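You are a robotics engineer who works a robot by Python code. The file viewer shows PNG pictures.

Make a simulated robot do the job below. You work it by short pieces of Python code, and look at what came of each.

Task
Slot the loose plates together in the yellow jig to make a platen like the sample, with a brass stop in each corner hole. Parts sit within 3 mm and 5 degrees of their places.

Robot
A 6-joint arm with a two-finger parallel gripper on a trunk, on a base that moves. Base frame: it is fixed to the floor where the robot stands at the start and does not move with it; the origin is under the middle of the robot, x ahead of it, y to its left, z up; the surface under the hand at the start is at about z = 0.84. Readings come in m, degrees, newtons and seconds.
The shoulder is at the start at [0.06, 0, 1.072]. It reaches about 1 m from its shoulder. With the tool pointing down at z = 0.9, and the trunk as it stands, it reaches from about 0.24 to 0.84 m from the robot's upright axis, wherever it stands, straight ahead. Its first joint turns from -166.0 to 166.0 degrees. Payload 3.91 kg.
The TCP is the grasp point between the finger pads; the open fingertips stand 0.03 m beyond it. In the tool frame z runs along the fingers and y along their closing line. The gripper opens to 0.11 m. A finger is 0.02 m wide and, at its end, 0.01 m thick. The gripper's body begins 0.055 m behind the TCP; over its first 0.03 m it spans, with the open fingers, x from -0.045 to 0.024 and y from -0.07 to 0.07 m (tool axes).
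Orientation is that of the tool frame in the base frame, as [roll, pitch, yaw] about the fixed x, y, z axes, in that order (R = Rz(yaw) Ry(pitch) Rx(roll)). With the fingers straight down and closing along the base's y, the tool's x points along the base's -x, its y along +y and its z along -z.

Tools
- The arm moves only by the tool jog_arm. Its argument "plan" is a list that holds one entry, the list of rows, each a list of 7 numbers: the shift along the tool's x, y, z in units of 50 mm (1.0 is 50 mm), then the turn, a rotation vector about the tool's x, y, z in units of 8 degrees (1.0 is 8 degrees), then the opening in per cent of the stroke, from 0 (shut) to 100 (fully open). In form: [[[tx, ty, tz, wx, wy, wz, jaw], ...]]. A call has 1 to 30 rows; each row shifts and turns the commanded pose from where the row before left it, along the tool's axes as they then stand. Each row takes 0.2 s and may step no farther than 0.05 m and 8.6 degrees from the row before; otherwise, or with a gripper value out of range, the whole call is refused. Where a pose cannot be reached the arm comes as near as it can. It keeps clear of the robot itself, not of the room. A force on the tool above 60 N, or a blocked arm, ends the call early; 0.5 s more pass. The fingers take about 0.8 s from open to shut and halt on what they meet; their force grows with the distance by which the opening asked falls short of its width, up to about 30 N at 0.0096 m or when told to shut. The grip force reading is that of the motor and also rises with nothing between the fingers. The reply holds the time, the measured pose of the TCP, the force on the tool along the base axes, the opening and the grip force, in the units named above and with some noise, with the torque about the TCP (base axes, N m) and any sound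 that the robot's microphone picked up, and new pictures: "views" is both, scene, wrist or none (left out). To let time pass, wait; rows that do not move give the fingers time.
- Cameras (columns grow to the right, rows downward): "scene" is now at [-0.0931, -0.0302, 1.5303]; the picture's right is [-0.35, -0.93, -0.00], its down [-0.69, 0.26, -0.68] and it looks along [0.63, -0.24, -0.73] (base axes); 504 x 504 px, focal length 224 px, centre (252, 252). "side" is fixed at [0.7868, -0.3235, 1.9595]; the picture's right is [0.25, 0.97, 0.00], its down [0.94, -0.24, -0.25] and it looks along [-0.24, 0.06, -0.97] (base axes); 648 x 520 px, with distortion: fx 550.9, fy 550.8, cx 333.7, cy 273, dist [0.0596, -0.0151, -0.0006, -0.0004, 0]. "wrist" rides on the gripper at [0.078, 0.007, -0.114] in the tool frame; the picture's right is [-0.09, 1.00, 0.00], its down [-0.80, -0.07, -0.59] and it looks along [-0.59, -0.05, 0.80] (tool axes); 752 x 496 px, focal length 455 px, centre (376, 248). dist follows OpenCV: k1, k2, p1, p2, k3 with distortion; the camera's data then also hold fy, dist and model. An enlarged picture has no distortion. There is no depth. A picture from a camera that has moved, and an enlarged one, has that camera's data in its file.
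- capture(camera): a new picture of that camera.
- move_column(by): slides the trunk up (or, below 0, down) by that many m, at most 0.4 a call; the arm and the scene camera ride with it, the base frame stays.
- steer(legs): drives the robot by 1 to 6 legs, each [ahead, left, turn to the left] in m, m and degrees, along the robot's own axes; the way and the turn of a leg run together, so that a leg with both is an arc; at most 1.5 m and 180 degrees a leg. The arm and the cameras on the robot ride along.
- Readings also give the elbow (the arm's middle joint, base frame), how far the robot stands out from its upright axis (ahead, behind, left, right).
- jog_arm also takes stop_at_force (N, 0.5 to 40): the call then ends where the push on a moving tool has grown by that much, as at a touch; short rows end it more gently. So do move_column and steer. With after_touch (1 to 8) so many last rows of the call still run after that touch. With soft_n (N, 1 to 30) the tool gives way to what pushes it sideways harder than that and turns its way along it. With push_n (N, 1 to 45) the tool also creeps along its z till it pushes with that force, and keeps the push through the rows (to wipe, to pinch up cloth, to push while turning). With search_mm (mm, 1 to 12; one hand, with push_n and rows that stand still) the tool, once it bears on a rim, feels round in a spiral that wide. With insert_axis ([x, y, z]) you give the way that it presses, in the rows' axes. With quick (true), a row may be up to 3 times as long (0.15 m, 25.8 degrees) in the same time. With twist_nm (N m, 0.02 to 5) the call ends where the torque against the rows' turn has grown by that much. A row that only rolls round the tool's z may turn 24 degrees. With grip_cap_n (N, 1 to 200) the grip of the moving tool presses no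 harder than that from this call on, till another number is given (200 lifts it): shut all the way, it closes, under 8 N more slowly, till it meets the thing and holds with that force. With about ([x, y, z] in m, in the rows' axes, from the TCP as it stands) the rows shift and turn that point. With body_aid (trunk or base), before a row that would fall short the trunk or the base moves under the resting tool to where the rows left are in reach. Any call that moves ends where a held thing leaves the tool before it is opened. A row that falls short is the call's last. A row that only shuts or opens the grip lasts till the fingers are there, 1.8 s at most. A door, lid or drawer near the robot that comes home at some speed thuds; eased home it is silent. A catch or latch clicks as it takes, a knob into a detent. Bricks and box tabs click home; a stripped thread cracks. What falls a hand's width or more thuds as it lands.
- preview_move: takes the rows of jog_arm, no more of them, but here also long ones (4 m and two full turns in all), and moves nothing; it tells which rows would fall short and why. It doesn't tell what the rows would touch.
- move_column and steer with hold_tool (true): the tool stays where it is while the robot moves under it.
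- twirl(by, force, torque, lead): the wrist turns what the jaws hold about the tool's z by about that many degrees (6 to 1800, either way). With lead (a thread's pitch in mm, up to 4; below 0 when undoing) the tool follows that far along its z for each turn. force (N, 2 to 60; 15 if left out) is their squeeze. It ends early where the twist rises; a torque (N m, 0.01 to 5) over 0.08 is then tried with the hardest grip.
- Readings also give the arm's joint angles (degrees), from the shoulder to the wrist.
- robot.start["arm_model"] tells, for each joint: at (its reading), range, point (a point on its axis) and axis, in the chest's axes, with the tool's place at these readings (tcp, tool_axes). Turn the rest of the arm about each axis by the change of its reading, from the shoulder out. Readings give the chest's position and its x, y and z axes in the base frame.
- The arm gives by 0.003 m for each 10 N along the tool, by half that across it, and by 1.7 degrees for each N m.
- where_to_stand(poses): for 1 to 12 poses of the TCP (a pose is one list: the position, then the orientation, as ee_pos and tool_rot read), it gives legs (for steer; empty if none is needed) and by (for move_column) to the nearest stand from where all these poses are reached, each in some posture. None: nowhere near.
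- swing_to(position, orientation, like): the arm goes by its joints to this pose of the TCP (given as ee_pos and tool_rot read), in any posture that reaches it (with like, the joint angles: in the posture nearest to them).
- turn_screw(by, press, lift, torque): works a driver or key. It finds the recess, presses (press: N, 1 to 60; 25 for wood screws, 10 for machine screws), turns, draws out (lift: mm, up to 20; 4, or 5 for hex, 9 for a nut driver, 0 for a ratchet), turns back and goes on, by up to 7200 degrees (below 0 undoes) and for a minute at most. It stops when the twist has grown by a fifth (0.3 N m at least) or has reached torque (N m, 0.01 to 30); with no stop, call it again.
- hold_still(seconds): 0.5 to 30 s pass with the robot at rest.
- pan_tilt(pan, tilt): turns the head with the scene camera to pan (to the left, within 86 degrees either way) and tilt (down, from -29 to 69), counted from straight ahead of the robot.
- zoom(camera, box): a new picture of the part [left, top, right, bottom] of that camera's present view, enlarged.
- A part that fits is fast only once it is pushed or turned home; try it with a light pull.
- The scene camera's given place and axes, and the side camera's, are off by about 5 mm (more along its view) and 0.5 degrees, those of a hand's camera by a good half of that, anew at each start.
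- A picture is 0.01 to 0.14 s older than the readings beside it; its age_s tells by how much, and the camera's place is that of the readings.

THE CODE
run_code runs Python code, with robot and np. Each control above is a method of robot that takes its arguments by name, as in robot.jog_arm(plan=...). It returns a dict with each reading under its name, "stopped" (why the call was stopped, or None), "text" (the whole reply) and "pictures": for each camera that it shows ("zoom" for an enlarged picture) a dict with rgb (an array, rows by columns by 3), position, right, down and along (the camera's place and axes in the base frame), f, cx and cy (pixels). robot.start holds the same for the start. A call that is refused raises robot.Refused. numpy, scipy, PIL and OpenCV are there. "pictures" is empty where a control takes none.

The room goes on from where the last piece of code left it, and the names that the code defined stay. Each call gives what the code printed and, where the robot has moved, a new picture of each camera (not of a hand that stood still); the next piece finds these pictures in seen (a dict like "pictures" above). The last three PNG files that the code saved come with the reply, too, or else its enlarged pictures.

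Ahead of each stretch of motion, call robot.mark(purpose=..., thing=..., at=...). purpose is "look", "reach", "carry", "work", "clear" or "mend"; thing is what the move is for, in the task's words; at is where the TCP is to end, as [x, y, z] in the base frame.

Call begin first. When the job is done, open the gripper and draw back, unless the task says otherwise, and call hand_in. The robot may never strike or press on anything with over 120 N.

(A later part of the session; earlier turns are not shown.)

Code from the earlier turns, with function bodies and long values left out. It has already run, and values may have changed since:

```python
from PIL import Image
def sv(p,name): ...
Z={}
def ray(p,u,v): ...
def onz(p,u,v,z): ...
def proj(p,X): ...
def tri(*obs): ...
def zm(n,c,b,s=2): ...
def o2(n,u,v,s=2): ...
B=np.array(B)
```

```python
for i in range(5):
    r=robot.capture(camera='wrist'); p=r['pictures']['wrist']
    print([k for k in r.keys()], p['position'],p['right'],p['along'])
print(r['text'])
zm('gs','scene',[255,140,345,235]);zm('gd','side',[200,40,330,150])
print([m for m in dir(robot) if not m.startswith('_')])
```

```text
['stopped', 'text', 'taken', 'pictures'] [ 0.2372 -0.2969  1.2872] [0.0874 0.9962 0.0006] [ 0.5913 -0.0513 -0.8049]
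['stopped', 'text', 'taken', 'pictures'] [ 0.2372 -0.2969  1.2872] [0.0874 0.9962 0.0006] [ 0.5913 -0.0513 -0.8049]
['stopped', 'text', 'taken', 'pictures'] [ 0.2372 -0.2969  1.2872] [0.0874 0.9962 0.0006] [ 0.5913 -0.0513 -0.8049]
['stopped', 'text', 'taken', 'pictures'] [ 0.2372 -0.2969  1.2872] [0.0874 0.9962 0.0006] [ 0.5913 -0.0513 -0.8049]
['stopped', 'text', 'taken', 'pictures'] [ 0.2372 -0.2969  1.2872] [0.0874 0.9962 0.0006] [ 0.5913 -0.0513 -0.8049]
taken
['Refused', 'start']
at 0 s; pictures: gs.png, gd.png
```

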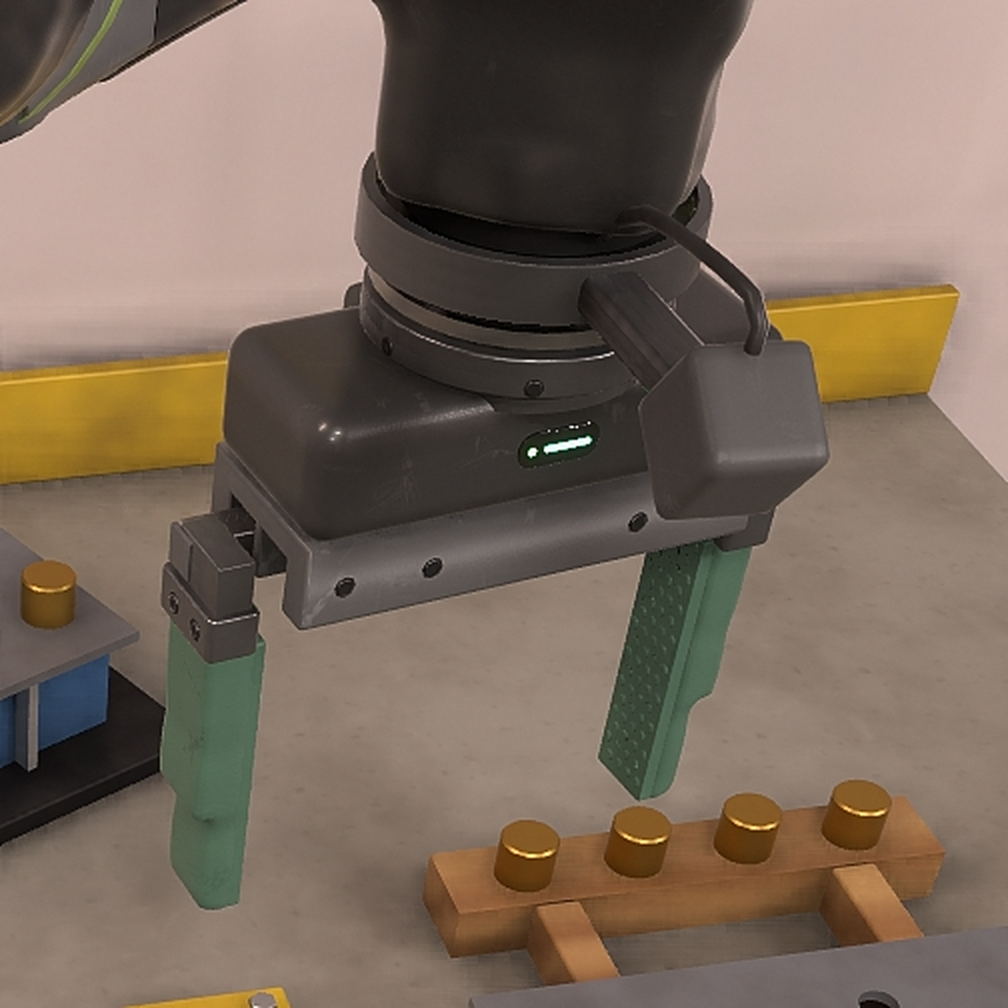

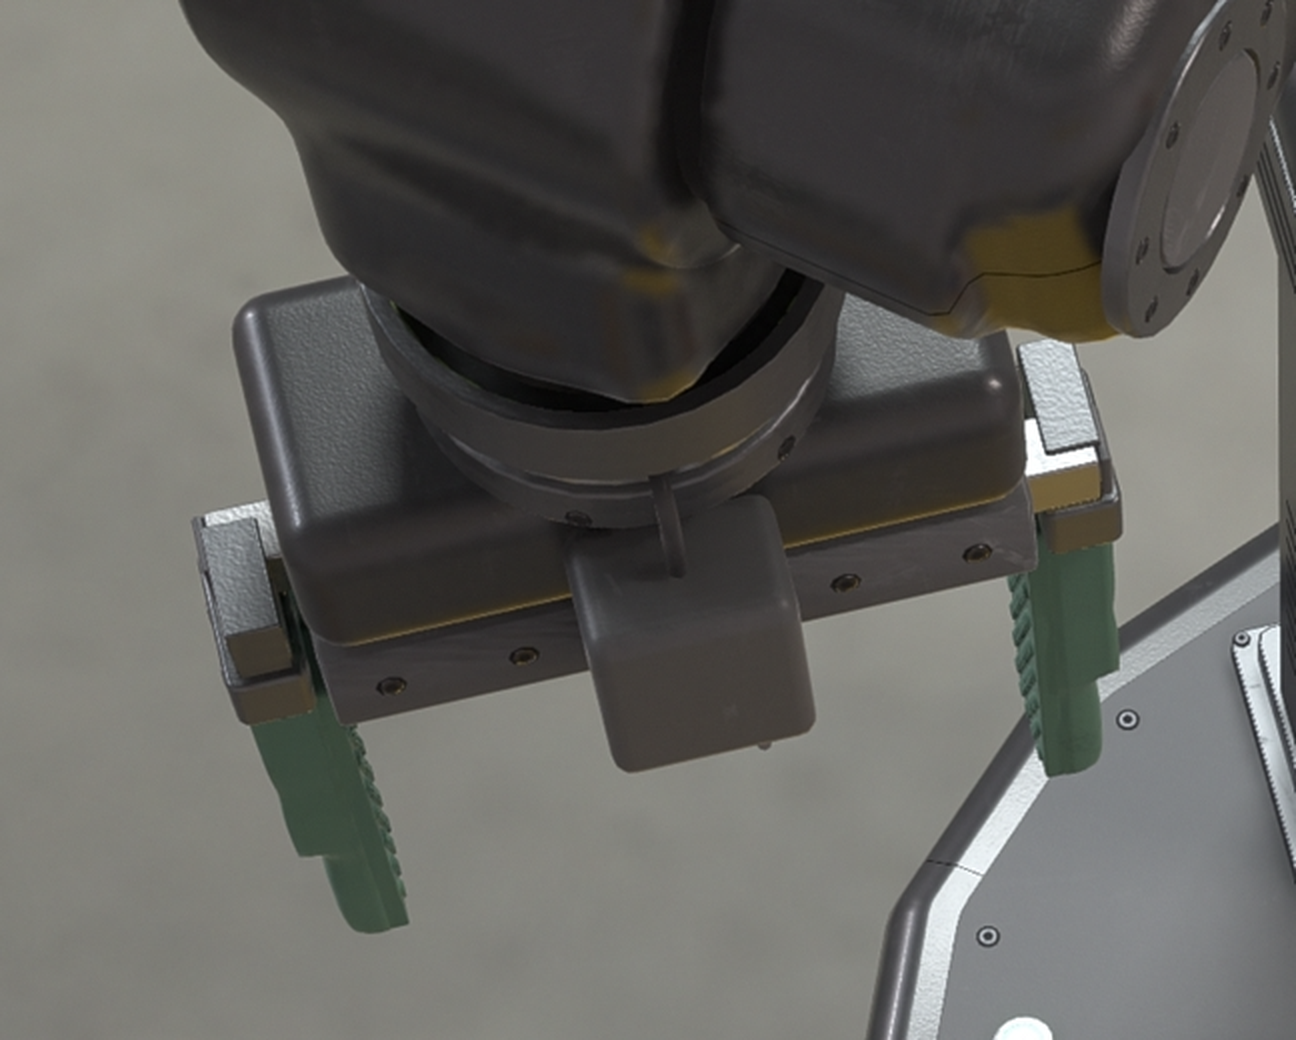

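```python
from scipy.optimize import least_squares
from scipy.spatial.transform import Rotation as Rot
PR={}  # name -> (prior mean, sigma)
P={}
def par(n,m,s):
    m=np.atleast_1d(np.array(m,float)); PR[n]=(m,np.ones_like(m)*np.array(s,float)); P[n]=m.copy()
d2r=np.pi/180
par('side',[0]*6,[.005,.005,.009,.5*d2r,.5*d2r,.5*d2r]);par('scene',[0]*6,[.005,.005,.009,.5*d2r,.5*d2r,.5*d2r]);par('wrist',[0]*6,[.003,.003,.005,.3*d2r,.3*d2r,.3*d2r])
CAM={}; VIEW={}
for n in ['rack','sample','jig','top','r1','r2','r3','j1','j2','gd']: CAM[n]='side'
for n in ['sample_s','ts','rs','gs']: CAM[n]='scene'
for n in ['rack_w','jw','tw']: CAM[n]='wrist'; VIEW[n]='v0'
def newview(v,sp=.0003,sr=.05): par(v,[0]*6,[sp]*3+[sr*d2r]*3)
newview('v0')
def camR(p):
    R=np.stack([p['right'],p['down'],p['along']],1); U,_,Vt=np.linalg.svd(R); return U@Vt
def cc(n,Q=None):
    Q=Q or P; p=Z[n]; e=Q[CAM[n]].copy()
    if n in VIEW: e=e+Q[VIEW[n]]
    if '_R' not in p: p['_R']=camR(p)
    R=p['_R']; pos=np.array(p['position'])+R@e[:3]; R=R@Rot.from_rotvec(e[3:]).as_matrix()
    return dict(position=pos,right=R[:,0],down=R[:,1],along=R[:,2],f=p['f'],cx=p['cx'],cy=p['cy'])
def Rz(a): c,s=np.cos(a),np.sin(a); return np.array([[c,-s,0],[s,c,0],[0,0,1]])
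def fr(q,l): return Rz(q[2])@np.array(l,float)+np.array([q[0],q[1],0])
OBS=[]
def ob(n,u,v,fn,s=2,sig=1.0): OBS.append((n,np.array([(u+.5)/s-.5,(v+.5)/s-.5]),fn,sig))
def solve(show=True,thr=2.5):
    names=list(P.keys()); x0=np.concatenate([(P[n]-PR[n][0])/PR[n][1] for n in names])
    def un(x):
        Q={};i=0
        for n in names: k=len(PR[n][0]);Q[n]=PR[n][0]+PR[n][1]*x[i:i+k];i+=k
        return Q
    def res(x):
        Q=un(x);C={};out=[]
        for n,uv,fn,sig in OBS:
            if n not in C: C[n]=cc(n,Q)
            out.append((proj(C[n],fn(Q))[0]-uv)/sig)
        return np.concatenate(out+[x]+[np.atleast_1d(f(Q)) for f in EXTRA])
    s=least_squares(res,x0,method='lm'); P.update(un(s.x))
    cov=np.linalg.inv(s.jac.T@s.jac); sd=np.sqrt(np.diag(cov)); i=0
    rr=s.fun[:2*len(OBS)].reshape(-1,2); print('rms',np.sqrt((rr**2).mean()))
    for k,(o,e) in enumerate(zip(OBS,rr)):
        if np.abs(e).max()>thr: print('  big',k,o[0],o[1]*2,e)
    for n in names:
        k=len(P[n]); SD[n]=sd[i:i+k]*PR[n][1]; i+=k
        if show is True or (show and n in show): print(n,np.round(P[n]*1000,2),'+-',np.round(SD[n]*1000,2))
EXTRA=[];SD={}
# jig frame: x away from robot (short), y along long axis
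par('jig',[.481,-.247,-10*d2r],[.05,.05,.2]); par('bolt',[.093,.138,.855],[.01,.01,.01]); par('pock',[.028,.1205,.868],[.01,.01,.02])
bolt=lambda sx,sy:(lambda Q:fr(Q['jig'],Q['bolt']*[sx,sy,1]))
pock=lambda sx,sy:(lambda Q:fr(Q['jig'],Q['pock']*[sx,sy,1]))
ob('j1',284,150,bolt(-1,-1));ob('jw',133,161,bolt(-1,-1));ob('tw',1207,181,bolt(-1,-1));ob('ts',60,835,bolt(-1,-1))
ob('j2',824,115,bolt(-1,1));ob('jw',1382,277,bolt(-1,1))
ob('j2',906,886,bolt(1,1));ob('jw',1121,931,bolt(1,1))
ob('j1',317,928,bolt(1,-1));ob('jw',123,856,bolt(1,-1));ob('tw',1199,795,bolt(1,-1));ob('sample_s',494,446,bolt(1,-1),1)
ob('j1',367,390,pock(-1,-1));ob('jw',200,477,pock(-1,-1));ob('j1',378,627,pock(1,-1));ob('jw',192,688,pock(1,-1));ob('j2',806,600,pock(1,1));ob('jw',1149,762,pock(1,1));ob('j2',782,364,pock(-1,1))
par('top',[.40,-.58,-10*d2r],[.05,.05,.2]); par('topz',[.875],.02); par('topd',[.085,.125],.02); par('hole',[.05,.035,.1],.02)
hole=lambda i,j:(lambda Q:fr(Q['top'],[i*Q['hole'][0],np.sign(j)*Q['hole'][abs(j)],Q['topz'][0]]))
tcor=lambda i,j:(lambda Q:fr(Q['top'],[i*Q['topd'][0],j*Q['topd'][1],Q['topz'][0]]))
for (i,j),uv in {(-1,-2):(164.5,111),(-1,-1):(267,104),(-1,1):(377,97),(-1,2):(479.5,90),(0,-2):(162.5,187),(0,-1):(266.5,180),(0,1):(377.5,172),(0,2):(481,165),(1,-2):(160.5,264),(1,-1):(265.5,256.5),(1,1):(378,248.5),(1,2):(482.5,241.5)}.items(): ob('top',*uv,hole(i,j),1)
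for (i,j),uv in {(-1,-1):(194,204),(-1,1):(497,231),(-1,2):(774,256),(0,-1):(259,402),(0,1):(542,426),(0,2):(800,448),(1,-2):(67,555),(1,-1):(316,575),(1,1):(581,596)}.items(): ob('tw',*uv,hole(i,j))
for (i,j),uv in {(-1,-2):(856,636),(-1,-1):(688,661),(-1,1):(503,689),(-1,2):(327,715),(0,-2):(786,540),(0,-1):(623,563),(0,1):(444,588),(0,2):(275,612),(1,-2):(721,450),(1,-1):(563,472),(1,1):(390,495),(1,2):(226,518)}.items(): ob('ts',*uv,hole(i,j))
ob('top',127,63,tcor(-1,-1),1);ob('top',518,37,tcor(-1,1),1);ob('top',523,293,tcor(1,1),1);ob('top',119,322,tcor(1,-1),1)
ob('tw',864,120,tcor(-1,1));ob('tw',921,728,tcor(1,1));ob('tw',22,658,tcor(1,-1))
ob('ts',972,699,tcor(-1,-1));ob('ts',296,801,tcor(-1,1));ob('ts',133,464,tcor(1,1));ob('ts',737,384,tcor(1,-1))
# plates in rack: local x along the length
par('ptop',[.90],.02);par('pbot',[.85],.02);par('th',[.006],.002);par('Lg',[.12],.01);par('Lb',[.12],.01);par('Lw',[.08],.01)
LEN={'g':'Lg','b':'Lb','w':'Lw'}
for n,y in dict(b1=.02,w1=.04,b2=.075,g1=.10,w2=.13,g2=.19,w3=.22).items(): par(n,[.53,y,-7*d2r],[.05,.05,.2])
def pc(n,sx,sy,top=1): return lambda Q:fr(Q[n],[sx*Q[LEN[n[0]]][0],sy*Q['th'][0]/2,Q['ptop' if top else 'pbot'][0]])
for n,a,b,c in [('b1',(203,268),(232,267),(146,374)),('b2',(518,201),(548,199),(448,306)),('g1',(680,129),(709,127),(603,238)),('g2',(1182,75),(1211,73),(1085,186)),('w1',(387,621),(416,619),None),('w2',(889,487),(919,485),(804,583))]:
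    ob('r1',*a,pc(n,-1,-1));ob('r1',*b,pc(n,-1,1))
    if c: ob('r1',*c,pc(n,-1,-1,0))
for n,a,b,c in [('b1',(305,883),(335,880),(235,927)),('b2',(592,811),(623,808),(513,858)),('g1',(774,730),(805,727),(686,780)),('w1',(446,781),(476,778),(372,830)),('w2',(923,640),(954,637),(829,695))]:
    ob('r2',*a,pc(n,1,-1));ob('r2',*b,pc(n,1,1));ob('r2',*c,pc(n,1,-1,0))
ob('r3',725,969,pc('g2',1,-1));ob('r3',745,966,pc('g2',1,1));ob('r3',651,1003,pc('g2',1,-1,0))
ob('r3',697,177,pc('w3',-1,-1));ob('r3',717,175,pc('w3',-1,1));ob('r3',808,788,pc('w3',1,-1));ob('r3',829,786,pc('w3',1,1))
ob('rs',347,636,pc('g2',-1,1));ob('rs',365,635,pc('g2',-1,-1));ob('rs',434,733,pc('g2',-1,-1,0));ob('rs',275,543,pc('w3',-1,1));ob('rs',293,542,pc('w3',-1,-1))
ob('rack_w',708,177,pc('b1',-1,-1),1);ob('rack_w',719,178,pc('b1',-1,1),1);ob('rack_w',639,127,pc('b1',-1,-1,0),1)
import time;t=time.time();solve();print(time.time()-t)
```

```text
rms 0.41434219359580615
side [ 2.23 -0.73 -5.35  6.93  0.89 -1.28] +- [3.33 3.83 6.38 2.52 2.43 3.57]
scene [-0.03  0.22  8.22  0.07  8.28 -0.72] +- [3.16 3.22 4.89 3.05 3.38 2.9 ]
wrist [-0.2  -1.83 -1.72  1.64 -2.66 -5.28] +- [2.44 2.48 3.38 2.9  2.7  3.09]
v0 [-0.   -0.02 -0.01  0.05 -0.07 -0.15] +- [0.3  0.3  0.3  0.86 0.86 0.86]
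jig [ 475.19 -245.13 -175.29] +- [3.1  2.69 3.72]
bolt [ 93.26 138.46 859.11] +- [0.68 1.01 4.32]
pock [ 28.19 120.41 874.34] +- [0.28 0.88 4.23]
top [ 395.92 -577.49 -175.86] +- [3.16 3.63 3.75]
topz [874.1] +- [4.23]
topd [ 84.93 125.17] +- [0.64 0.94]
hole [ 50.23  35.13 100.41] +- [0.38 0.3  0.76]
ptop [903.97] +- [4.06]
pbot [854.06] +- [4.37]
th [4.93] +- [0.13]
Lg [120.33] +- [0.86]
Lb [120.33] +- [0.86]
Lw [80.31] +- [0.58]
b1 [ 570.7    -3.01 -153.31] +- [3.5  3.27 3.96]
w1 [ 599.59   16.3  -127.65] +- [3.63 3.38 4.25]
b2 [ 571.51   49.59 -183.18] +- [3.56 3.51 3.97]
g1 [ 565.9    81.59 -175.33] +- [3.58 3.66 3.99]
w2 [ 597.17  102.81 -172.27] +- [3.72 3.79 4.21]
g2 [ 577.33  167.67 -185.74] +- [3.74 4.13 4.11]
w3 [ 579.14  194.75 -175.83] +- [3.79 4.28 4.94]
1.2861239910125732
at 0 s; pictures: none, as the robot has not moved
```

```python
from scipy.spatial.transform import Slerp
R0=np.diag([-1.,1,-1])
def Rd(psi): return Rz(psi)@R0
def meas(r): return np.array(r['ee_pos']),Rot.from_euler('xyz',r['tool_rot'],degrees=True).as_matrix()
S=dict(p=meas(robot.start)[0],R=meas(robot.start)[1],jaw=100.,last=robot.start)
LOG=[robot.start]
def rows_from(poses,p=None,R=None):
    p=S['p'].copy() if p is None else p;R=S['R'].copy() if R is None else R;rows=[]
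    for q,Rq,j in poses:
        rows.append([*map(float,R.T@(q-p)/.05),*map(float,Rot.from_matrix(R.T@Rq).as_rotvec()/(8*d2r)),float(j)]);p,R=np.array(q),Rq
    return rows
def path(pts,R=None,jaw=None,rad=.04,rs=(0,1),js=(0,.7),vmax=.042,wmax=7.5,acc=.014,vend=0.,v0=0.):
    # rounded polyline from the commanded pose; turn over fraction rs of the way, jaw over js
    pts=[S['p']]+[np.array(q,float) for q in pts]; R=S['R'] if R is None else R; jaw=S['jaw'] if jaw is None else jaw
    C=[pts[0]]
    for i in range(1,len(pts)-1):
        a,b,c=pts[i-1:i+2]; la,lc=np.linalg.norm(a-b),np.linalg.norm(c-b); rr=rad[i-1] if np.ndim(rad) else rad
        A=b+(a-b)/la*min(rr,la*(1 if i==1 else .5));Cc=b+(c-b)/lc*min(rr,lc*(1 if i==len(pts)-2 else .5))
        C+=[(1-t)**2*A+2*t*(1-t)*b+t*t*Cc for t in np.linspace(0,1,20)]
    C=np.array(C+[pts[-1]]);s=np.r_[0,np.cumsum(np.linalg.norm(np.diff(C,axis=0),axis=1)+1e-12)];L=s[-1]
    rv=Rot.from_matrix(R@S['R'].T).as_rotvec();ang=np.linalg.norm(rv)/d2r
    u=np.linspace(0,1,1001)
    def sm(x,a,b):
        x=np.clip((x-a)/(b-a),0,1);k=.2
        return np.where(x<k,x*x/(2*k),np.where(x>1-k,1-k-(1-x)**2/(2*k),x-k/2))/(1-k)
    dw=np.gradient(sm(u,*rs),u)*ang/L
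    v=np.minimum(vmax,wmax/np.maximum(dw,1e-9));ds=L/1000;v[0]=v0;v[-1]=vend
    for i in range(1,1001): v[i]=min(v[i],np.sqrt(v[i-1]**2+2*acc*ds))
    for i in range(999,-1,-1): v[i]=min(v[i],np.sqrt(v[i+1]**2+2*acc*ds))
    T=np.r_[0,np.cumsum(2*ds/(v[1:]+v[:-1]))];n=int(np.ceil(T[-1]));uu=np.interp(np.arange(1,n+1)/n*T[-1],T,u)
    return [(np.array([np.interp(x*L,s,C[:,k]) for k in range(3)]),Rot.from_rotvec(rv*sm(x,*rs)).as_matrix()@S['R'],S['jaw']+(jaw-S['jaw'])*float(np.clip((x-js[0])/(js[1]-js[0]),0,1))) for x in uu]
def report(r):
    p,R=meas(r)
    print('t',r['time'],'pos',p,'rot',r['tool_rot'],'err mm',np.round((p-S['p'])*1e3,2),'deg',np.round(Rot.from_matrix(R@S['R'].T).as_rotvec()/d2r,2),'F',r['force'],'T',r['ft_torque'],'gap',r['finger_gap'],'grip',r['grip_force'],'stopped',r['stopped'])
def run(poses,**kw):
    kw.setdefault('views','wrist')
    rows=rows_from(poses); assert len(rows)<=30,len(rows)
    r=robot.jog_arm(plan=[rows],**kw)
    S.update(p=np.array(poses[-1][0]),R=poses[-1][1],jaw=poses[-1][2],last=r);LOG.append(r);report(r)
    if r['stopped']: S['p'],S['R']=meas(r); print(r['text'])
    return r
tgt=np.array([P['g1'][0],P['g1'][1],1.0])
ps=path([tgt+[0,0,.05],tgt],Rd(P['g1'][2]),jaw=14/1.1,rs=(0,.85))
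print(len(ps),robot.preview_move(plan=[rows_from(ps)])['text'])
robot.mark(purpose='reach',thing='first grey plate',at=[float(tgt[0]),float(tgt[1]),0.904])
r=run(ps);print(r['text'])
```

```text
16 every row is in reach
t 4.2 pos [0.5655 0.082  0.9997] rot [-179.9, 0.2, 170.0] err mm [-0.4   0.41 -0.3 ] deg [-0.13 -0.18  0.05] F [-0.4, -0.7, -0.9] T [-0.04, -0.01, -0.03] gap 0.0141 grip 0.0 stopped None
time: 4.2
ee_pos: [0.5655, 0.082, 0.9997]
tool_rot: [-179.9, 0.2, 170.0]
force: [-0.4, -0.7, -0.9]
ft_torque: [-0.04, -0.01, -0.03]
finger_gap: 0.0141
grip_force: 0.0
joint angles: [-16.5, 38.5, 0.0, 83.7, -0.1, 57.6, 26.6]
elbow: [0.2802, 0.0644, 1.4391]
joints allow a turn about the tool's z of: [140.0, -200.0]
trunk travel left (down, up): [-0.487, 0.053]
robot x, y, heading: [-0.0001, -0.0026, 0.1]
stands out: [0.613, 0.28, 0.28, 0.28]
chest position: [0.0011, 0.0009, 1.0713]
chest axes: [[1.0, 0.0, -0.0012], [0.0, 1.0, -0.0004], [0.0012, 0.0004, 1.0]]
head pan, tilt: [-20.8, 47.2]
at 4 s; pictures: scene, wrist, side
```

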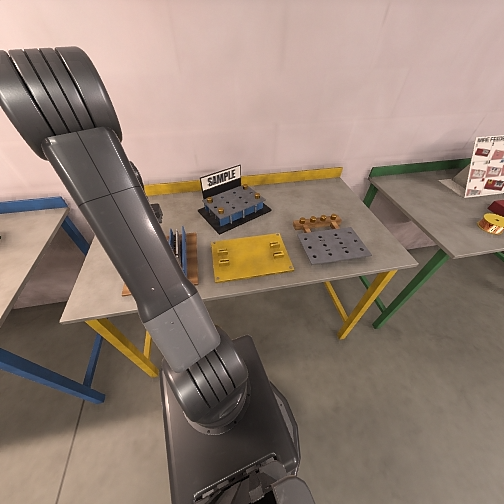

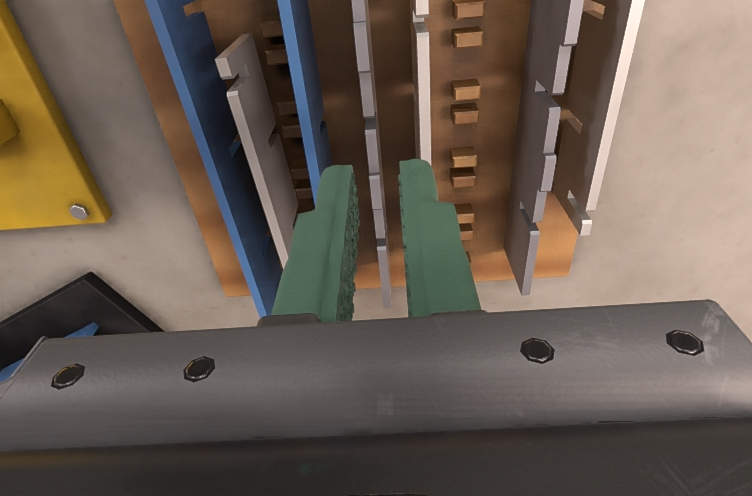

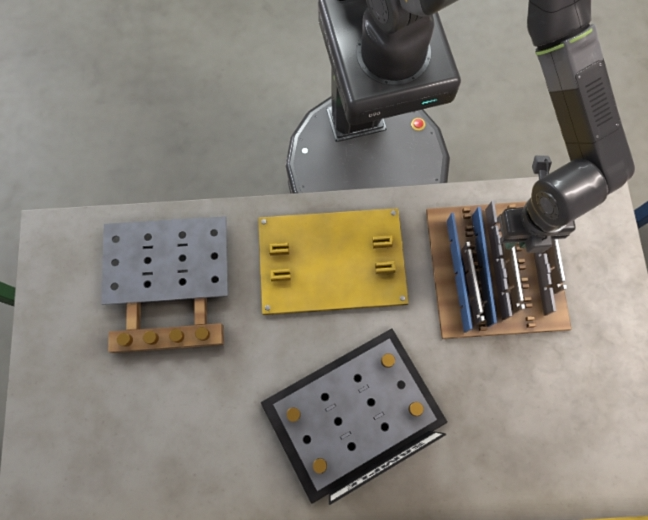

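```python
TP={}
def wz(n,b,v,s=2):
    p=zm(n,'wrist',b,s);CAM[n]='wrist';VIEW[n]=v
    if v not in P: newview(v)
    TP[v]=meas(S['last']);return p
TP['v0']=meas(robot.start)
wz('a1',[40,0,400,320],'v1');wz('a2',[330,0,680,320],'v1');zm('sm2','scene',[192,160,276,244])
for r in LOG:
    p=r['pictures']['wrist'];tp,tR=meas(r);print(tR.T@(p['position']-tp),Rot.from_matrix(tR.T@camR(p)).as_euler('xyz',degrees=True))
print(Z['a1']['position'],Z['a2']['position'],seen['wrist']['position'],LOG[-1]['pictures']['wrist']['position'])
print(Z['a1']['right'],Z['a2']['right'],seen['wrist']['right'],LOG[-1]['pictures']['wrist']['right'])
```

```text
[ 0.0779  0.0093 -0.1132] [-36.4057   0.0349  95.0102]
[ 0.0767  0.0087 -0.1142] [-36.4      0.0799  95.0776]
[0.4911 0.1042 1.1136] [0.4911 0.1042 1.1136] [0.4911 0.1042 1.1136] [0.4911 0.1042 1.1136]
[ 0.2601  0.9656 -0.    ] [ 0.2601  0.9656 -0.    ] [ 0.2601  0.9656 -0.    ] [ 0.2601  0.9656 -0.    ]
at 4 s; pictures: a1.png, a2.png, sm2.png
```

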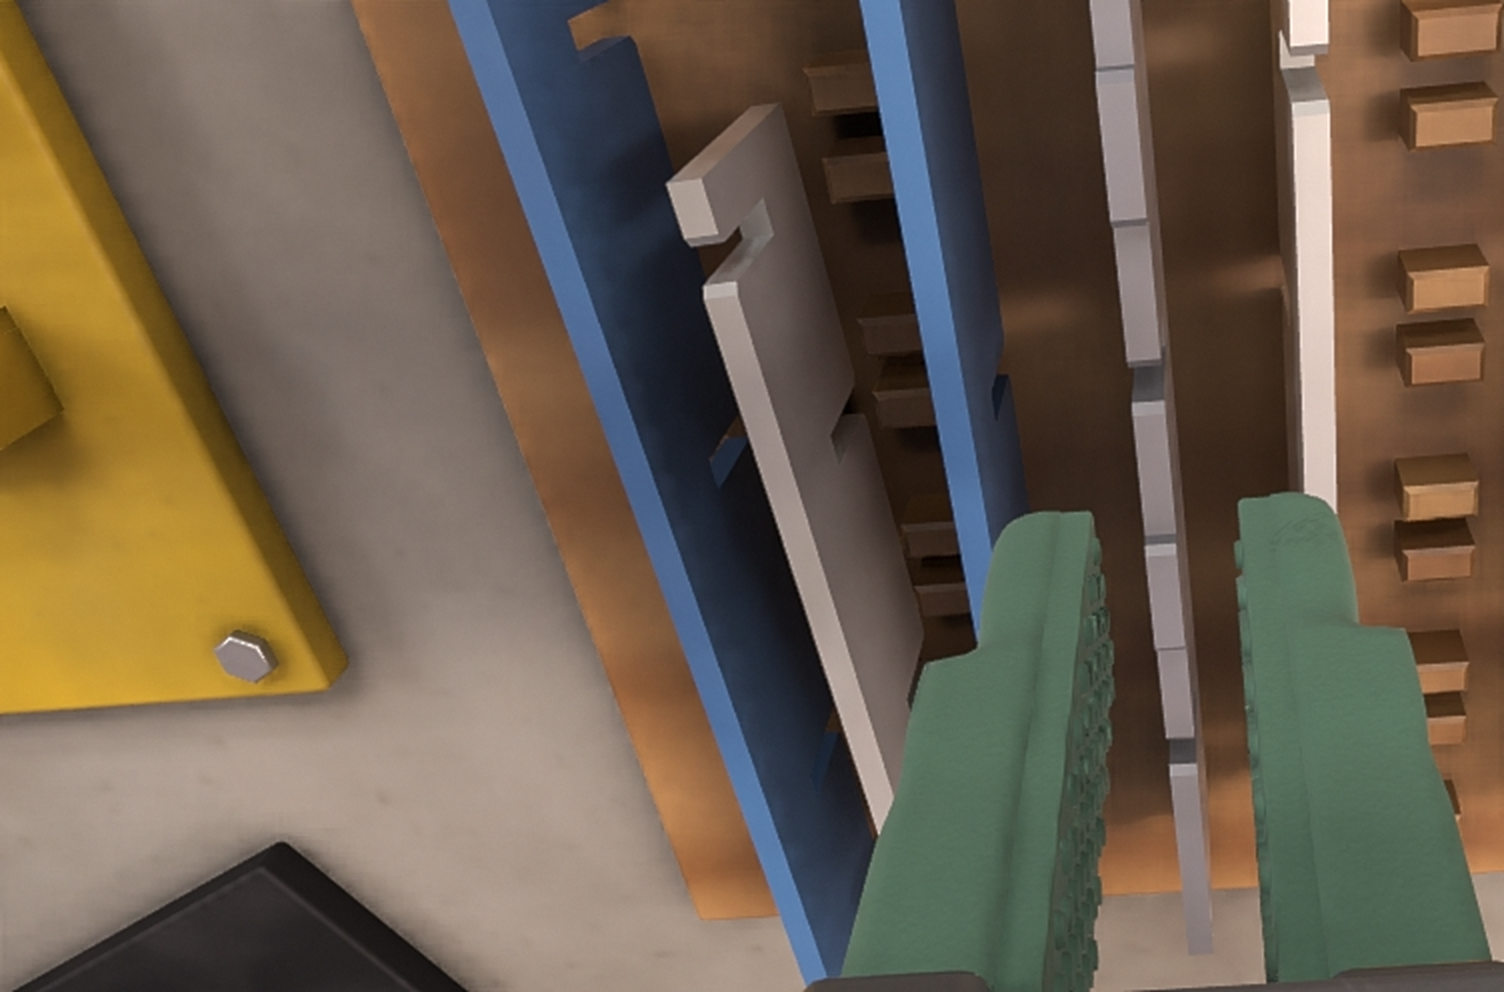

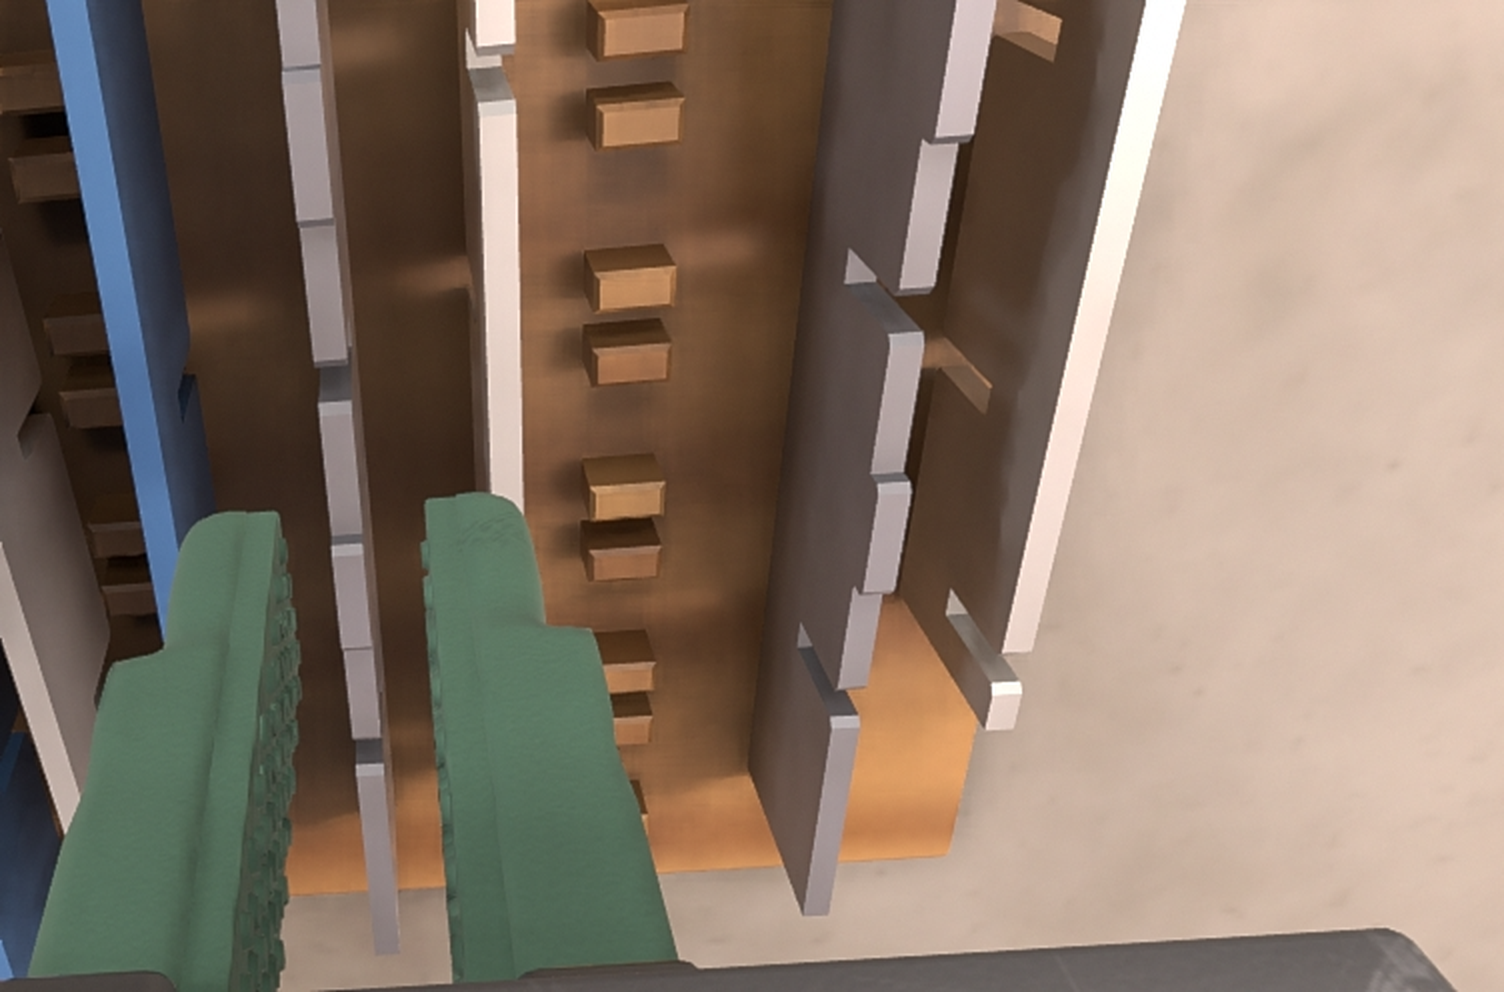

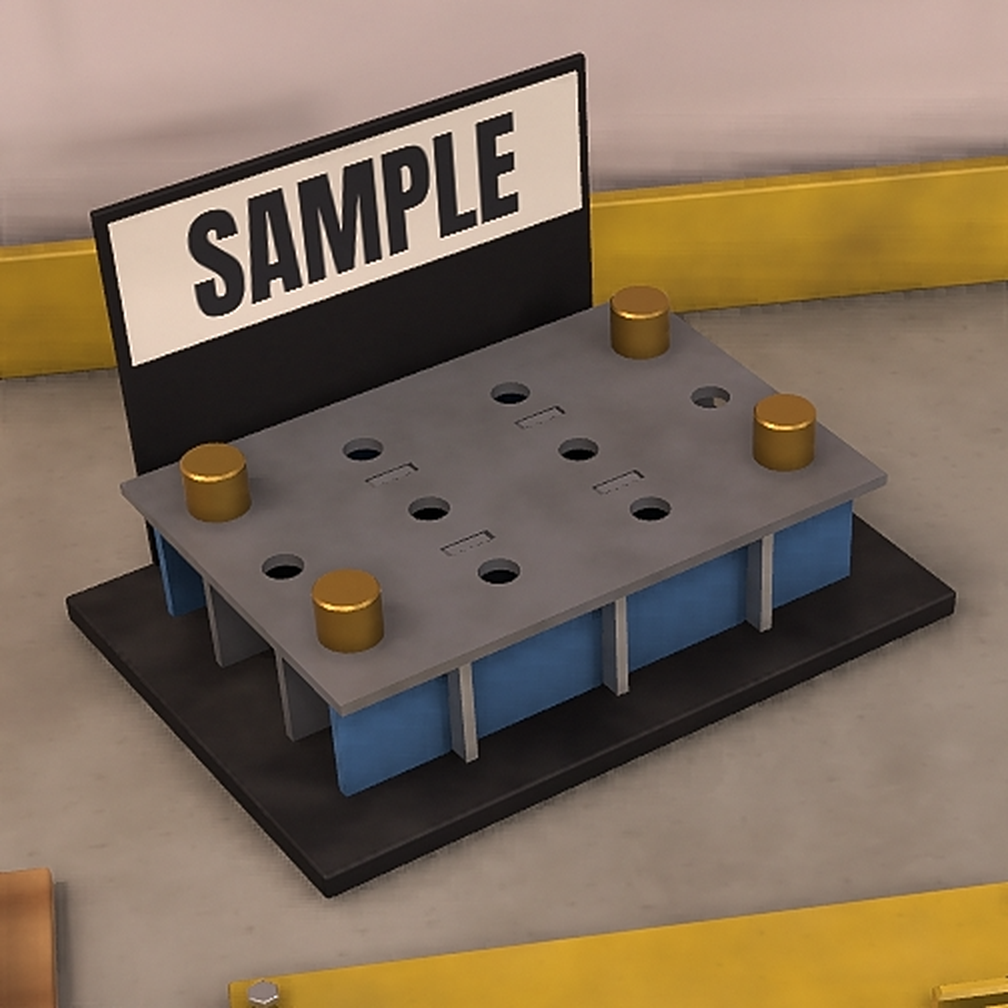

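```python
MP=np.array([.078,.007,-.114]);MR=Rot.from_euler('xyz',[-36.403,0.057,95.04],degrees=True).as_matrix()
def ctool(p):
    R=camR(p)@MR.T; return np.array(p['position'])-R@MP,R
TP['v0']=ctool(Z['jw']);TP['v1']=ctool(Z['a1'])
def wz(n,b,v,s=2):
    p=zm(n,'wrist',b,s);CAM[n]='wrist';VIEW[n]=v
    if v not in P: newview(v)
    TP[v]=ctool(p);return p
ob('a1',246,659,bolt(1,1));ob('a1',667,184,pc('w1',-1,-1));ob('a1',702,179,pc('w1',-1,1));ob('a1',779,104,pc('w1',-1,1,0))
ob('a1',1189,954,pc('g1',1,-1));ob('a1',1212,953,pc('g1',1,1))
ob('a2',804,914,pc('g2',1,-1));ob('a2',828,914,pc('g2',1,1));ob('a2',749,773,pc('g2',1,-1,0));ob('a2',986,729,pc('w3',1,-1));ob('a2',1015,728,pc('w3',1,1))
# slot mouths (top edge of chamfer)
par('sl',[.070,.068,.0045],[.005,.005,.002])
def sm_(n,k,side,sy):
    return lambda Q:fr(Q[n],[k*Q['sl'][0 if n[0]=='g' else 1]+side*Q['sl'][2],sy*Q['th'][0]/2,Q['ptop'][0]])
ob('a2',329,361,sm_('g1',0,-1,0));ob('a2',335,402,sm_('g1',0,1,0));ob('a2',366,738,sm_('g1',1,-1,0));ob('a2',370,776,sm_('g1',1,1,0))
OBS.pop(-3);ob('a2',335,415,sm_('g1',0,1,0))
ob('a2',917,287,sm_('g2',0,-1,0));ob('a2',906,346,sm_('g2',0,1,0));ob('a2',852,686,sm_('g2',1,-1,0));ob('a2',845,726,sm_('g2',1,1,0))
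ob('a2',495,45,sm_('w2',-1,-1,0));ob('a2',498,112,sm_('w2',-1,1,0));ob('a2',1018,651,sm_('w3',1,-1,0));ob('a2',1008,695,sm_('w3',1,1,0))
ob('a1',702,237,sm_('w1',-1,-1,0));ob('a1',720,297,sm_('w1',-1,1,0))
ob('r1',732,378,sm_('g1',-1,-1,0));ob('r1',740,425,sm_('g1',-1,1,0));ob('r1',794,771,sm_('g1',0,-1,0));ob('r1',802,819,sm_('g1',0,1,0))
ob('r2',739,403,sm_('g1',1,-1,0));ob('r2',747,452,sm_('g1',1,1,0));ob('r2',922,541,sm_('w2',1,-1,0));ob('r2',931,589,sm_('w2',1,1,0));ob('r1',911,529,sm_('w2',-1,-1,0));ob('r1',918,576,sm_('w2',-1,1,0))
# fingertip corners (camera side, inner face)
par('fing',[.01,.0006,.03],[.0004,.0006,.0007])
def fg(v,gap,sy,sx=1): return lambda Q:TP[v][0]+TP[v][1]@np.array([sx*Q['fing'][0],sy*(gap/2+Q['fing'][1]),Q['fing'][2]])
ob('jw',1126,432,fg('v0',.11,1),sig=2);ob('tw',806,520,fg('v0',.11,-1),sig=2);ob('a2',279,512,fg('v1',.014,-1),sig=2);ob('a2',425,500,fg('v1',.014,1),sig=2)
ob('jw',1095,655,fg('v0',.11,1,-1),sig=3);ob('tw',868,703,fg('v0',.11,-1,-1),sig=3)
solve()
print(TP['v1'])
```

```text
rms 0.4486305233411317
side [-0.31  4.89  1.75  8.27  2.41  2.56] +- [2.12 2.35 1.39 1.96 1.74 1.26]
scene [-1.53  0.23 16.58  0.38 10.3   2.64] +- [2.25 2.48 1.34 2.9  2.34 1.26]
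wrist [-0.14 -1.67  4.64  1.75 -5.1  -1.52] +- [0.34 0.58 1.15 1.96 1.38 1.39]
v0 [ 0.01 -0.03  0.09 -0.1  -0.01 -0.36] +- [0.26 0.26 0.28 0.81 0.81 0.77]
jig [ 478.42 -246.58 -179.39] +- [0.65 0.44 1.46]
bolt [ 92.91 137.93 855.67] +- [0.18 0.19 1.26]
pock [ 28.09 119.93 870.86] +- [0.2  0.22 1.31]
top [ 398.11 -577.34 -180.02] +- [0.89 0.76 1.54]
topz [870.48] +- [1.3]
topd [ 84.61 124.66] +- [0.24 0.29]
hole [ 50.05  34.98 100.  ] +- [0.16 0.16 0.24]
ptop [900.52] +- [1.22]
pbot [851.18] +- [1.29]
th [4.93] +- [0.11]
Lg [119.89] +- [0.19]
Lb [119.88] +- [0.17]
Lw [79.98] +- [0.13]
b1 [ 574.56   -5.94 -157.71] +- [0.6  0.38 1.84]
w1 [ 603.46   13.17 -132.17] +- [0.59 0.38 2.1 ]
b2 [ 575.58   46.46 -187.68] +- [0.61 0.37 1.89]
g1 [ 569.99   78.32 -179.92] +- [0.61 0.35 1.74]
w2 [ 601.24   99.36 -176.77] +- [0.62 0.36 1.99]
g2 [ 581.82  164.14 -189.74] +- [0.65 0.4  1.81]
w3 [ 583.68  191.16 -179.86] +- [0.68 0.45 2.72]
v1 [-0.01  0.01 -0.07  0.15 -0.13  0.31] +- [0.26 0.26 0.28 0.81 0.81 0.78]
sl [69.97 68.04  4.25] +- [0.17 0.15 0.07]
fing [ 9.87  1.   29.76] +- [0.21 0.29 0.68]
(array([0.567 , 0.0835, 0.9999]), array([[-0.9847,  0.1743,  0.0032],
       [ 0.1743,  0.9847, -0.0019],
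       [-0.0035, -0.0013, -1.    ]]))
at 4 s; pictures: none, as the robot has not moved
```

```python
def fix(n,m,s):
    PR[n]=(np.atleast_1d(np.array(m,float)),np.ones(len(np.atleast_1d(m)))*np.array(s))
fix('Lg',.12,3e-5);fix('Lb',.12,3e-5);fix('Lw',.08,3e-5);fix('th',.005,3e-5);fix('hole',[.05,.035,.1],3e-5);fix('sl',[.07,.068,.00425],[3e-5,3e-5,1e-4])
solve(['wrist','jig','g1','ptop','pbot'])
def now(): return ctool(robot.capture(camera='wrist')['pictures']['wrist'])
def offs():
    p,R=now(); return S['p']-p, S['R']@R.T
def yawof(R): return np.arctan2(-R[0,1],R[1,1])
def state():
    p,R=now();y=yawof(R);print('cam-tcp',p,'yaw',round(y/d2r,2),'tilt',np.round(Rot.from_matrix(R@Rd(y).T).as_rotvec()[:2]/d2r,2),'cmd-cam',np.round((S['p']-p)*1e3,2),np.round(Rot.from_matrix(S['R']@R.T).as_rotvec()/d2r,2))
state()
dp,dR=offs()
g=np.array([P['g1'][0],P['g1'][1],P['ptop'][0]+.002])
ps=path([g+dp+[0,0,.055],g+dp],dR@Rd(P['g1'][2]),rs=(0,.45),rad=.015,vmax=.02,acc=.007)
r=run(ps);state();print(g)
wz('b1v',[220,0,560,320],'v2')
```

```text
rms 0.45385374392434674
wrist [-0.1  -1.65  4.61  1.92 -5.25 -1.65] +- [0.32 0.57 1.14 1.9  1.3  1.36]
jig [ 478.39 -246.66 -179.36] +- [0.65 0.37 1.44]
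ptop [900.39] +- [1.18]
pbot [851.1] +- [1.24]
g1 [ 570.02   78.35 -180.19] +- [0.59 0.34 1.58]
cam-tcp [0.567  0.0835 0.9999] yaw -10.04 tilt [-0.11 -0.18] cmd-cam [-1.15 -1.9   0.12] [ 0.11  0.18 -0.01]
t 6.2 pos [0.5681 0.0771 0.9002] rot [-180.0, -0.4, 169.6] err mm [-0.77  0.65 -2.31] deg [-0.04  0.21 -0.07] F [-0.1, 0.2, -0.3] T [0.0, -0.03, -0.02] gap 0.0141 grip 0.0 stopped None
cam-tcp [0.5678 0.0769 0.9015] yaw -10.44 tilt [0.03 0.32] cmd-cam [ 1.06 -0.49  1.04] [ 0.09 -0.14  0.11]
[0.57   0.0783 0.9024]
at 6 s; pictures: scene, wrist, side, b1v.png
```

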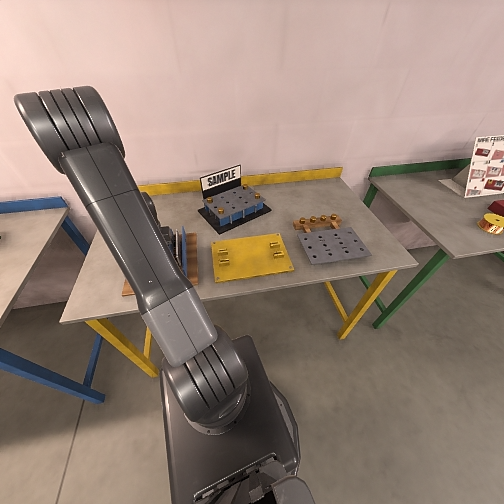

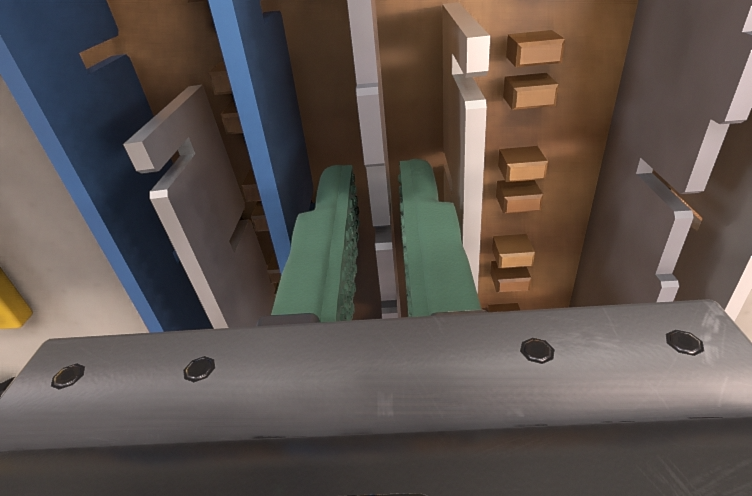

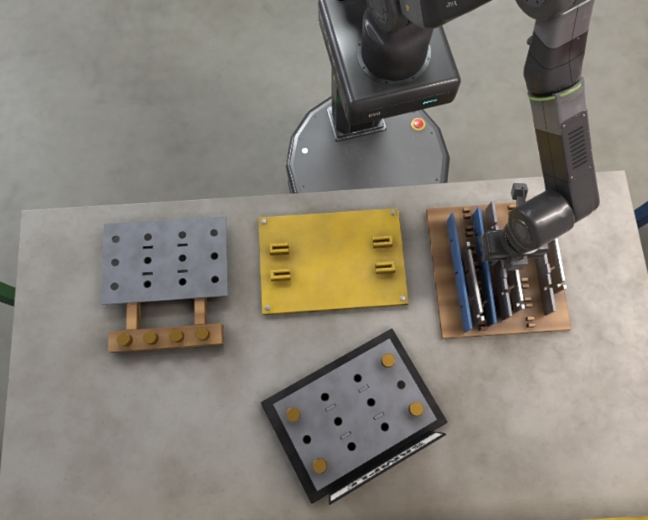

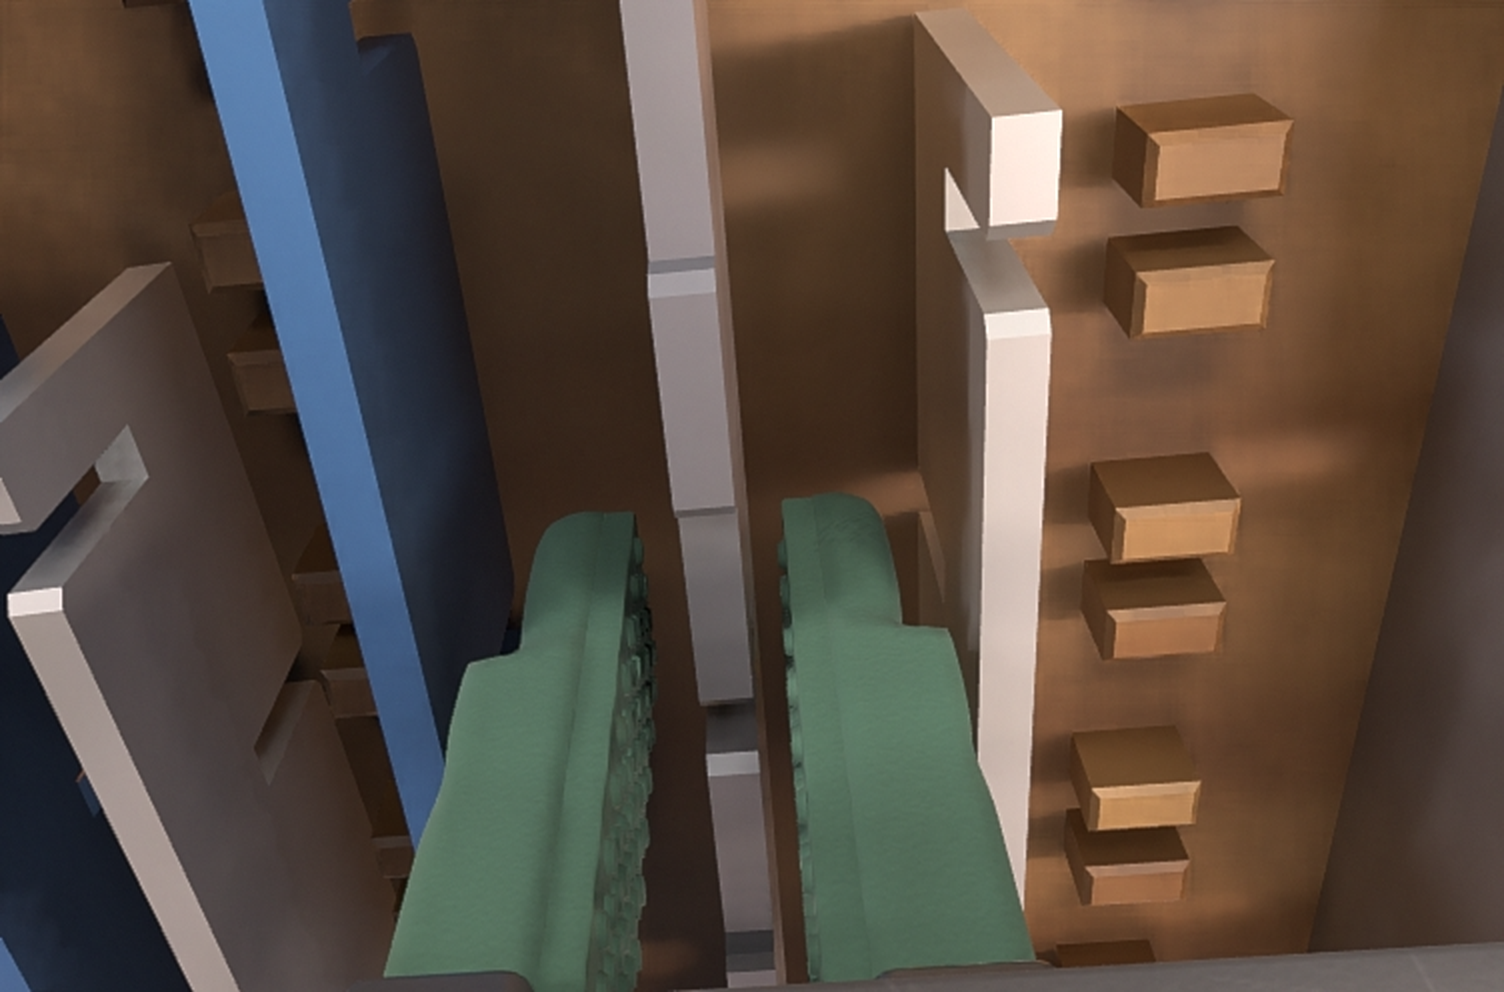

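```python
n='b1v'
ob(n,992,117,pc('w2',-1,-1));ob(n,1061,109,pc('w2',-1,1));ob(n,915,15,pc('w2',-1,-1,0));ob(n,966,9,pc('w2',-1,1,0))
ob(n,1023,222,sm_('w2',-1,-1,0));ob(n,1019,336,sm_('w2',-1,1,0))
ob(n,170,263,pc('w1',-1,1,0));ob(n,127,268,pc('w1',-1,-1,0));ob(n,37,613,sm_('w1',-1,1,0))
ob(n,725,700,sm_('g1',0,-1,0));ob(n,734,775,sm_('g1',0,1,0))
solve(['wrist','jig','g1','ptop','pbot','v0','v1','v2','fing'])
def intool(v,X): return TP[v][1].T@(X-TP[v][0])
print(intool('v2',fr(P['g1'],[0,0,P['ptop'][0]]))*1e3)
print(r['text'])
```

```text
rms 0.4645907895027076
wrist [ 0.06 -1.2   4.67  3.43 -5.45 -1.95] +- [0.27 0.52 1.14 1.44 1.13 1.25]
v0 [-0.09 -0.16 -0.01 -0.03 -0.15 -0.28] +- [0.25 0.25 0.27 0.79 0.76 0.75]
jig [ 477.96 -246.72 -179.37] +- [0.6  0.33 1.36]
ptop [900.25] +- [1.14]
pbot [850.85] +- [1.19]
g1 [ 569.65   78.3  -180.11] +- [0.57 0.3  1.52]
v1 [-0.14 -0.28 -0.24  0.66 -0.4   0.51] +- [0.22 0.23 0.24 0.77 0.75 0.74]
fing [ 9.91  1.02 29.75] +- [0.21 0.29 0.68]
v2 [ 0.23  0.43  0.27 -0.54  0.4  -0.28] +- [0.23 0.24 0.24 0.8  0.81 0.8 ]
[-1.573   1.6781  1.2072]
time: 6.2
ee_pos: [0.5681, 0.0771, 0.9002]
tool_rot: [-180.0, -0.4, 169.6]
force: [-0.1, 0.2, -0.3]
ft_torque: [0.0, -0.03, -0.02]
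finger_gap: 0.0141
grip_force: 0.0
joint angles: [-15.8, 48.3, 0.0, 86.1, 0.2, 45.8, 26.1]
elbow: [0.337, 0.0781, 1.394]
joints allow a turn about the tool's z of: [140.0, -190.0]
trunk travel left (down, up): [-0.487, 0.053]
robot x, y, heading: [-0.0001, -0.0026, 0.1]
stands out: [0.616, 0.28, 0.28, 0.28]
chest position: [0.0013, 0.001, 1.0713]
chest axes: [[1.0, 0.0, -0.0014], [0.0, 1.0, -0.0004], [0.0014, 0.0004, 1.0]]
head pan, tilt: [-20.8, 47.2]
at 6 s; pictures: none, as the robot has not moved
```

```python
def newview(v,sp=.0005,sr=.06): par(v,[0]*6,[sp]*3+[sr*d2r]*3)
for v in ['v0','v1','v2']: fix(v,[0]*6,[.0005]*3+[.06*d2r]*3)
solve(['wrist','jig','g1','ptop','pbot','v0','v1','v2','fing'])
def ttool(v,Q=None):
    Q=Q or P;p,R=TP[v];e=Q[v];Rc=R@MR;pc_=p+R@MP+Rc@e[:3];Rn=Rc@Rot.from_rotvec(e[3:]).as_matrix()@MR.T
    return pc_-Rn@MP,Rn
def fg(v,gap,sy,sx=1):
    def f(Q):
        p,R=ttool(v,Q);return p+R@np.array([sx*Q['fing'][0],sy*(gap/2+Q['fing'][1]),Q['fing'][2]])
    return f
OBS[:]=[o for o in OBS if o[3]==1.0]
ob('jw',1126,432,fg('v0',.11,1),sig=2);ob('tw',806,520,fg('v0',.11,-1),sig=2);ob('a2',279,512,fg('v1',.014,-1),sig=1.5);ob('a2',425,500,fg('v1',.014,1),sig=1.5)
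ob('jw',1095,655,fg('v0',.11,1,-1),sig=3);ob('tw',868,703,fg('v0',.11,-1,-1),sig=3)
solve(['wrist','jig','g1','ptop','pbot','v0','v1','v2','fing'])
def intool(v,X):
    p,R=ttool(v);return R.T@(X-p)
e=intool('v2',fr(P['g1'],[0,0,P['ptop'][0]]));print(e*1e3)
q=S['p']+S['R']@np.array([e[0],e[1],0])
r=run([(q,S['R'],S['jaw']),(q,S['R'],0)]);state()
wz('c1',[220,0,560,320],'v3')
```

```text
rms 0.4592979081002098
wrist [ 0.06 -1.23  4.68  2.8  -5.2  -1.93] +- [0.36 0.57 1.19 1.54 1.29 1.34]
v0 [-0.14 -0.28 -0.01 -0.1  -0.18 -0.32] +- [0.36 0.37 0.41 0.94 0.9  0.86]
jig [ 478.14 -246.68 -179.26] +- [0.61 0.35 1.44]
ptop [900.34] +- [1.17]
pbot [850.98] +- [1.22]
g1 [ 569.79   78.34 -180.09] +- [0.6  0.33 1.59]
v1 [-0.16 -0.32 -0.26  0.47 -0.33  0.65] +- [0.34 0.34 0.35 0.94 0.91 0.86]
fing [ 9.89  1.02 29.77] +- [0.21 0.29 0.68]
v2 [ 0.3   0.56  0.31 -0.26  0.3  -0.4 ] +- [0.34 0.35 0.36 0.97 0.97 0.93]
rms 0.4567520956893077
wrist [-0.2  -1.51  4.84  2.9  -4.67 -2.84] +- [0.27 0.51 1.02 1.55 1.39 1.47]
v0 [-0.24 -0.02 -0.02 -0.07 -0.23 -0.28] +- [0.43 0.45 0.42 0.94 0.9  0.86]
jig [ 478.1  -246.84 -178.24] +- [0.68 0.43 1.71]
ptop [900.03] +- [1.09]
pbot [850.65] +- [1.13]
g1 [ 569.42   78.31 -179.02] +- [0.58 0.4  1.84]
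v1 [-0.09 -0.49 -0.36  0.44 -0.32  0.67] +- [0.36 0.37 0.36 0.94 0.92 0.85]
fing [ 9.86  0.95 29.75] +- [0.2  0.24 0.68]
v2 [ 0.35  0.41  0.23 -0.18  0.33 -0.38] +- [0.36 0.37 0.36 0.97 0.97 0.93]
[-0.8303  1.2938  1.501 ]
t 7.1 pos [0.5695 0.0779 0.9022] rot [-179.9, -0.4, 169.7] err mm [-0.41  0.33 -0.31] deg [-0.14  0.23  0.03] F [0.6, -0.8, 0.0] T [-0.03, 0.0, 0.08] gap 0.0052 grip 30.4 stopped None
cam-tcp [0.5704 0.0781 0.9027] yaw -10.37 tilt [-0.07  0.38] cmd-cam [-0.5  -0.56 -0.22] [ 0.18 -0.2   0.04]
at 7 s; pictures: scene, wrist, side, c1.png
```

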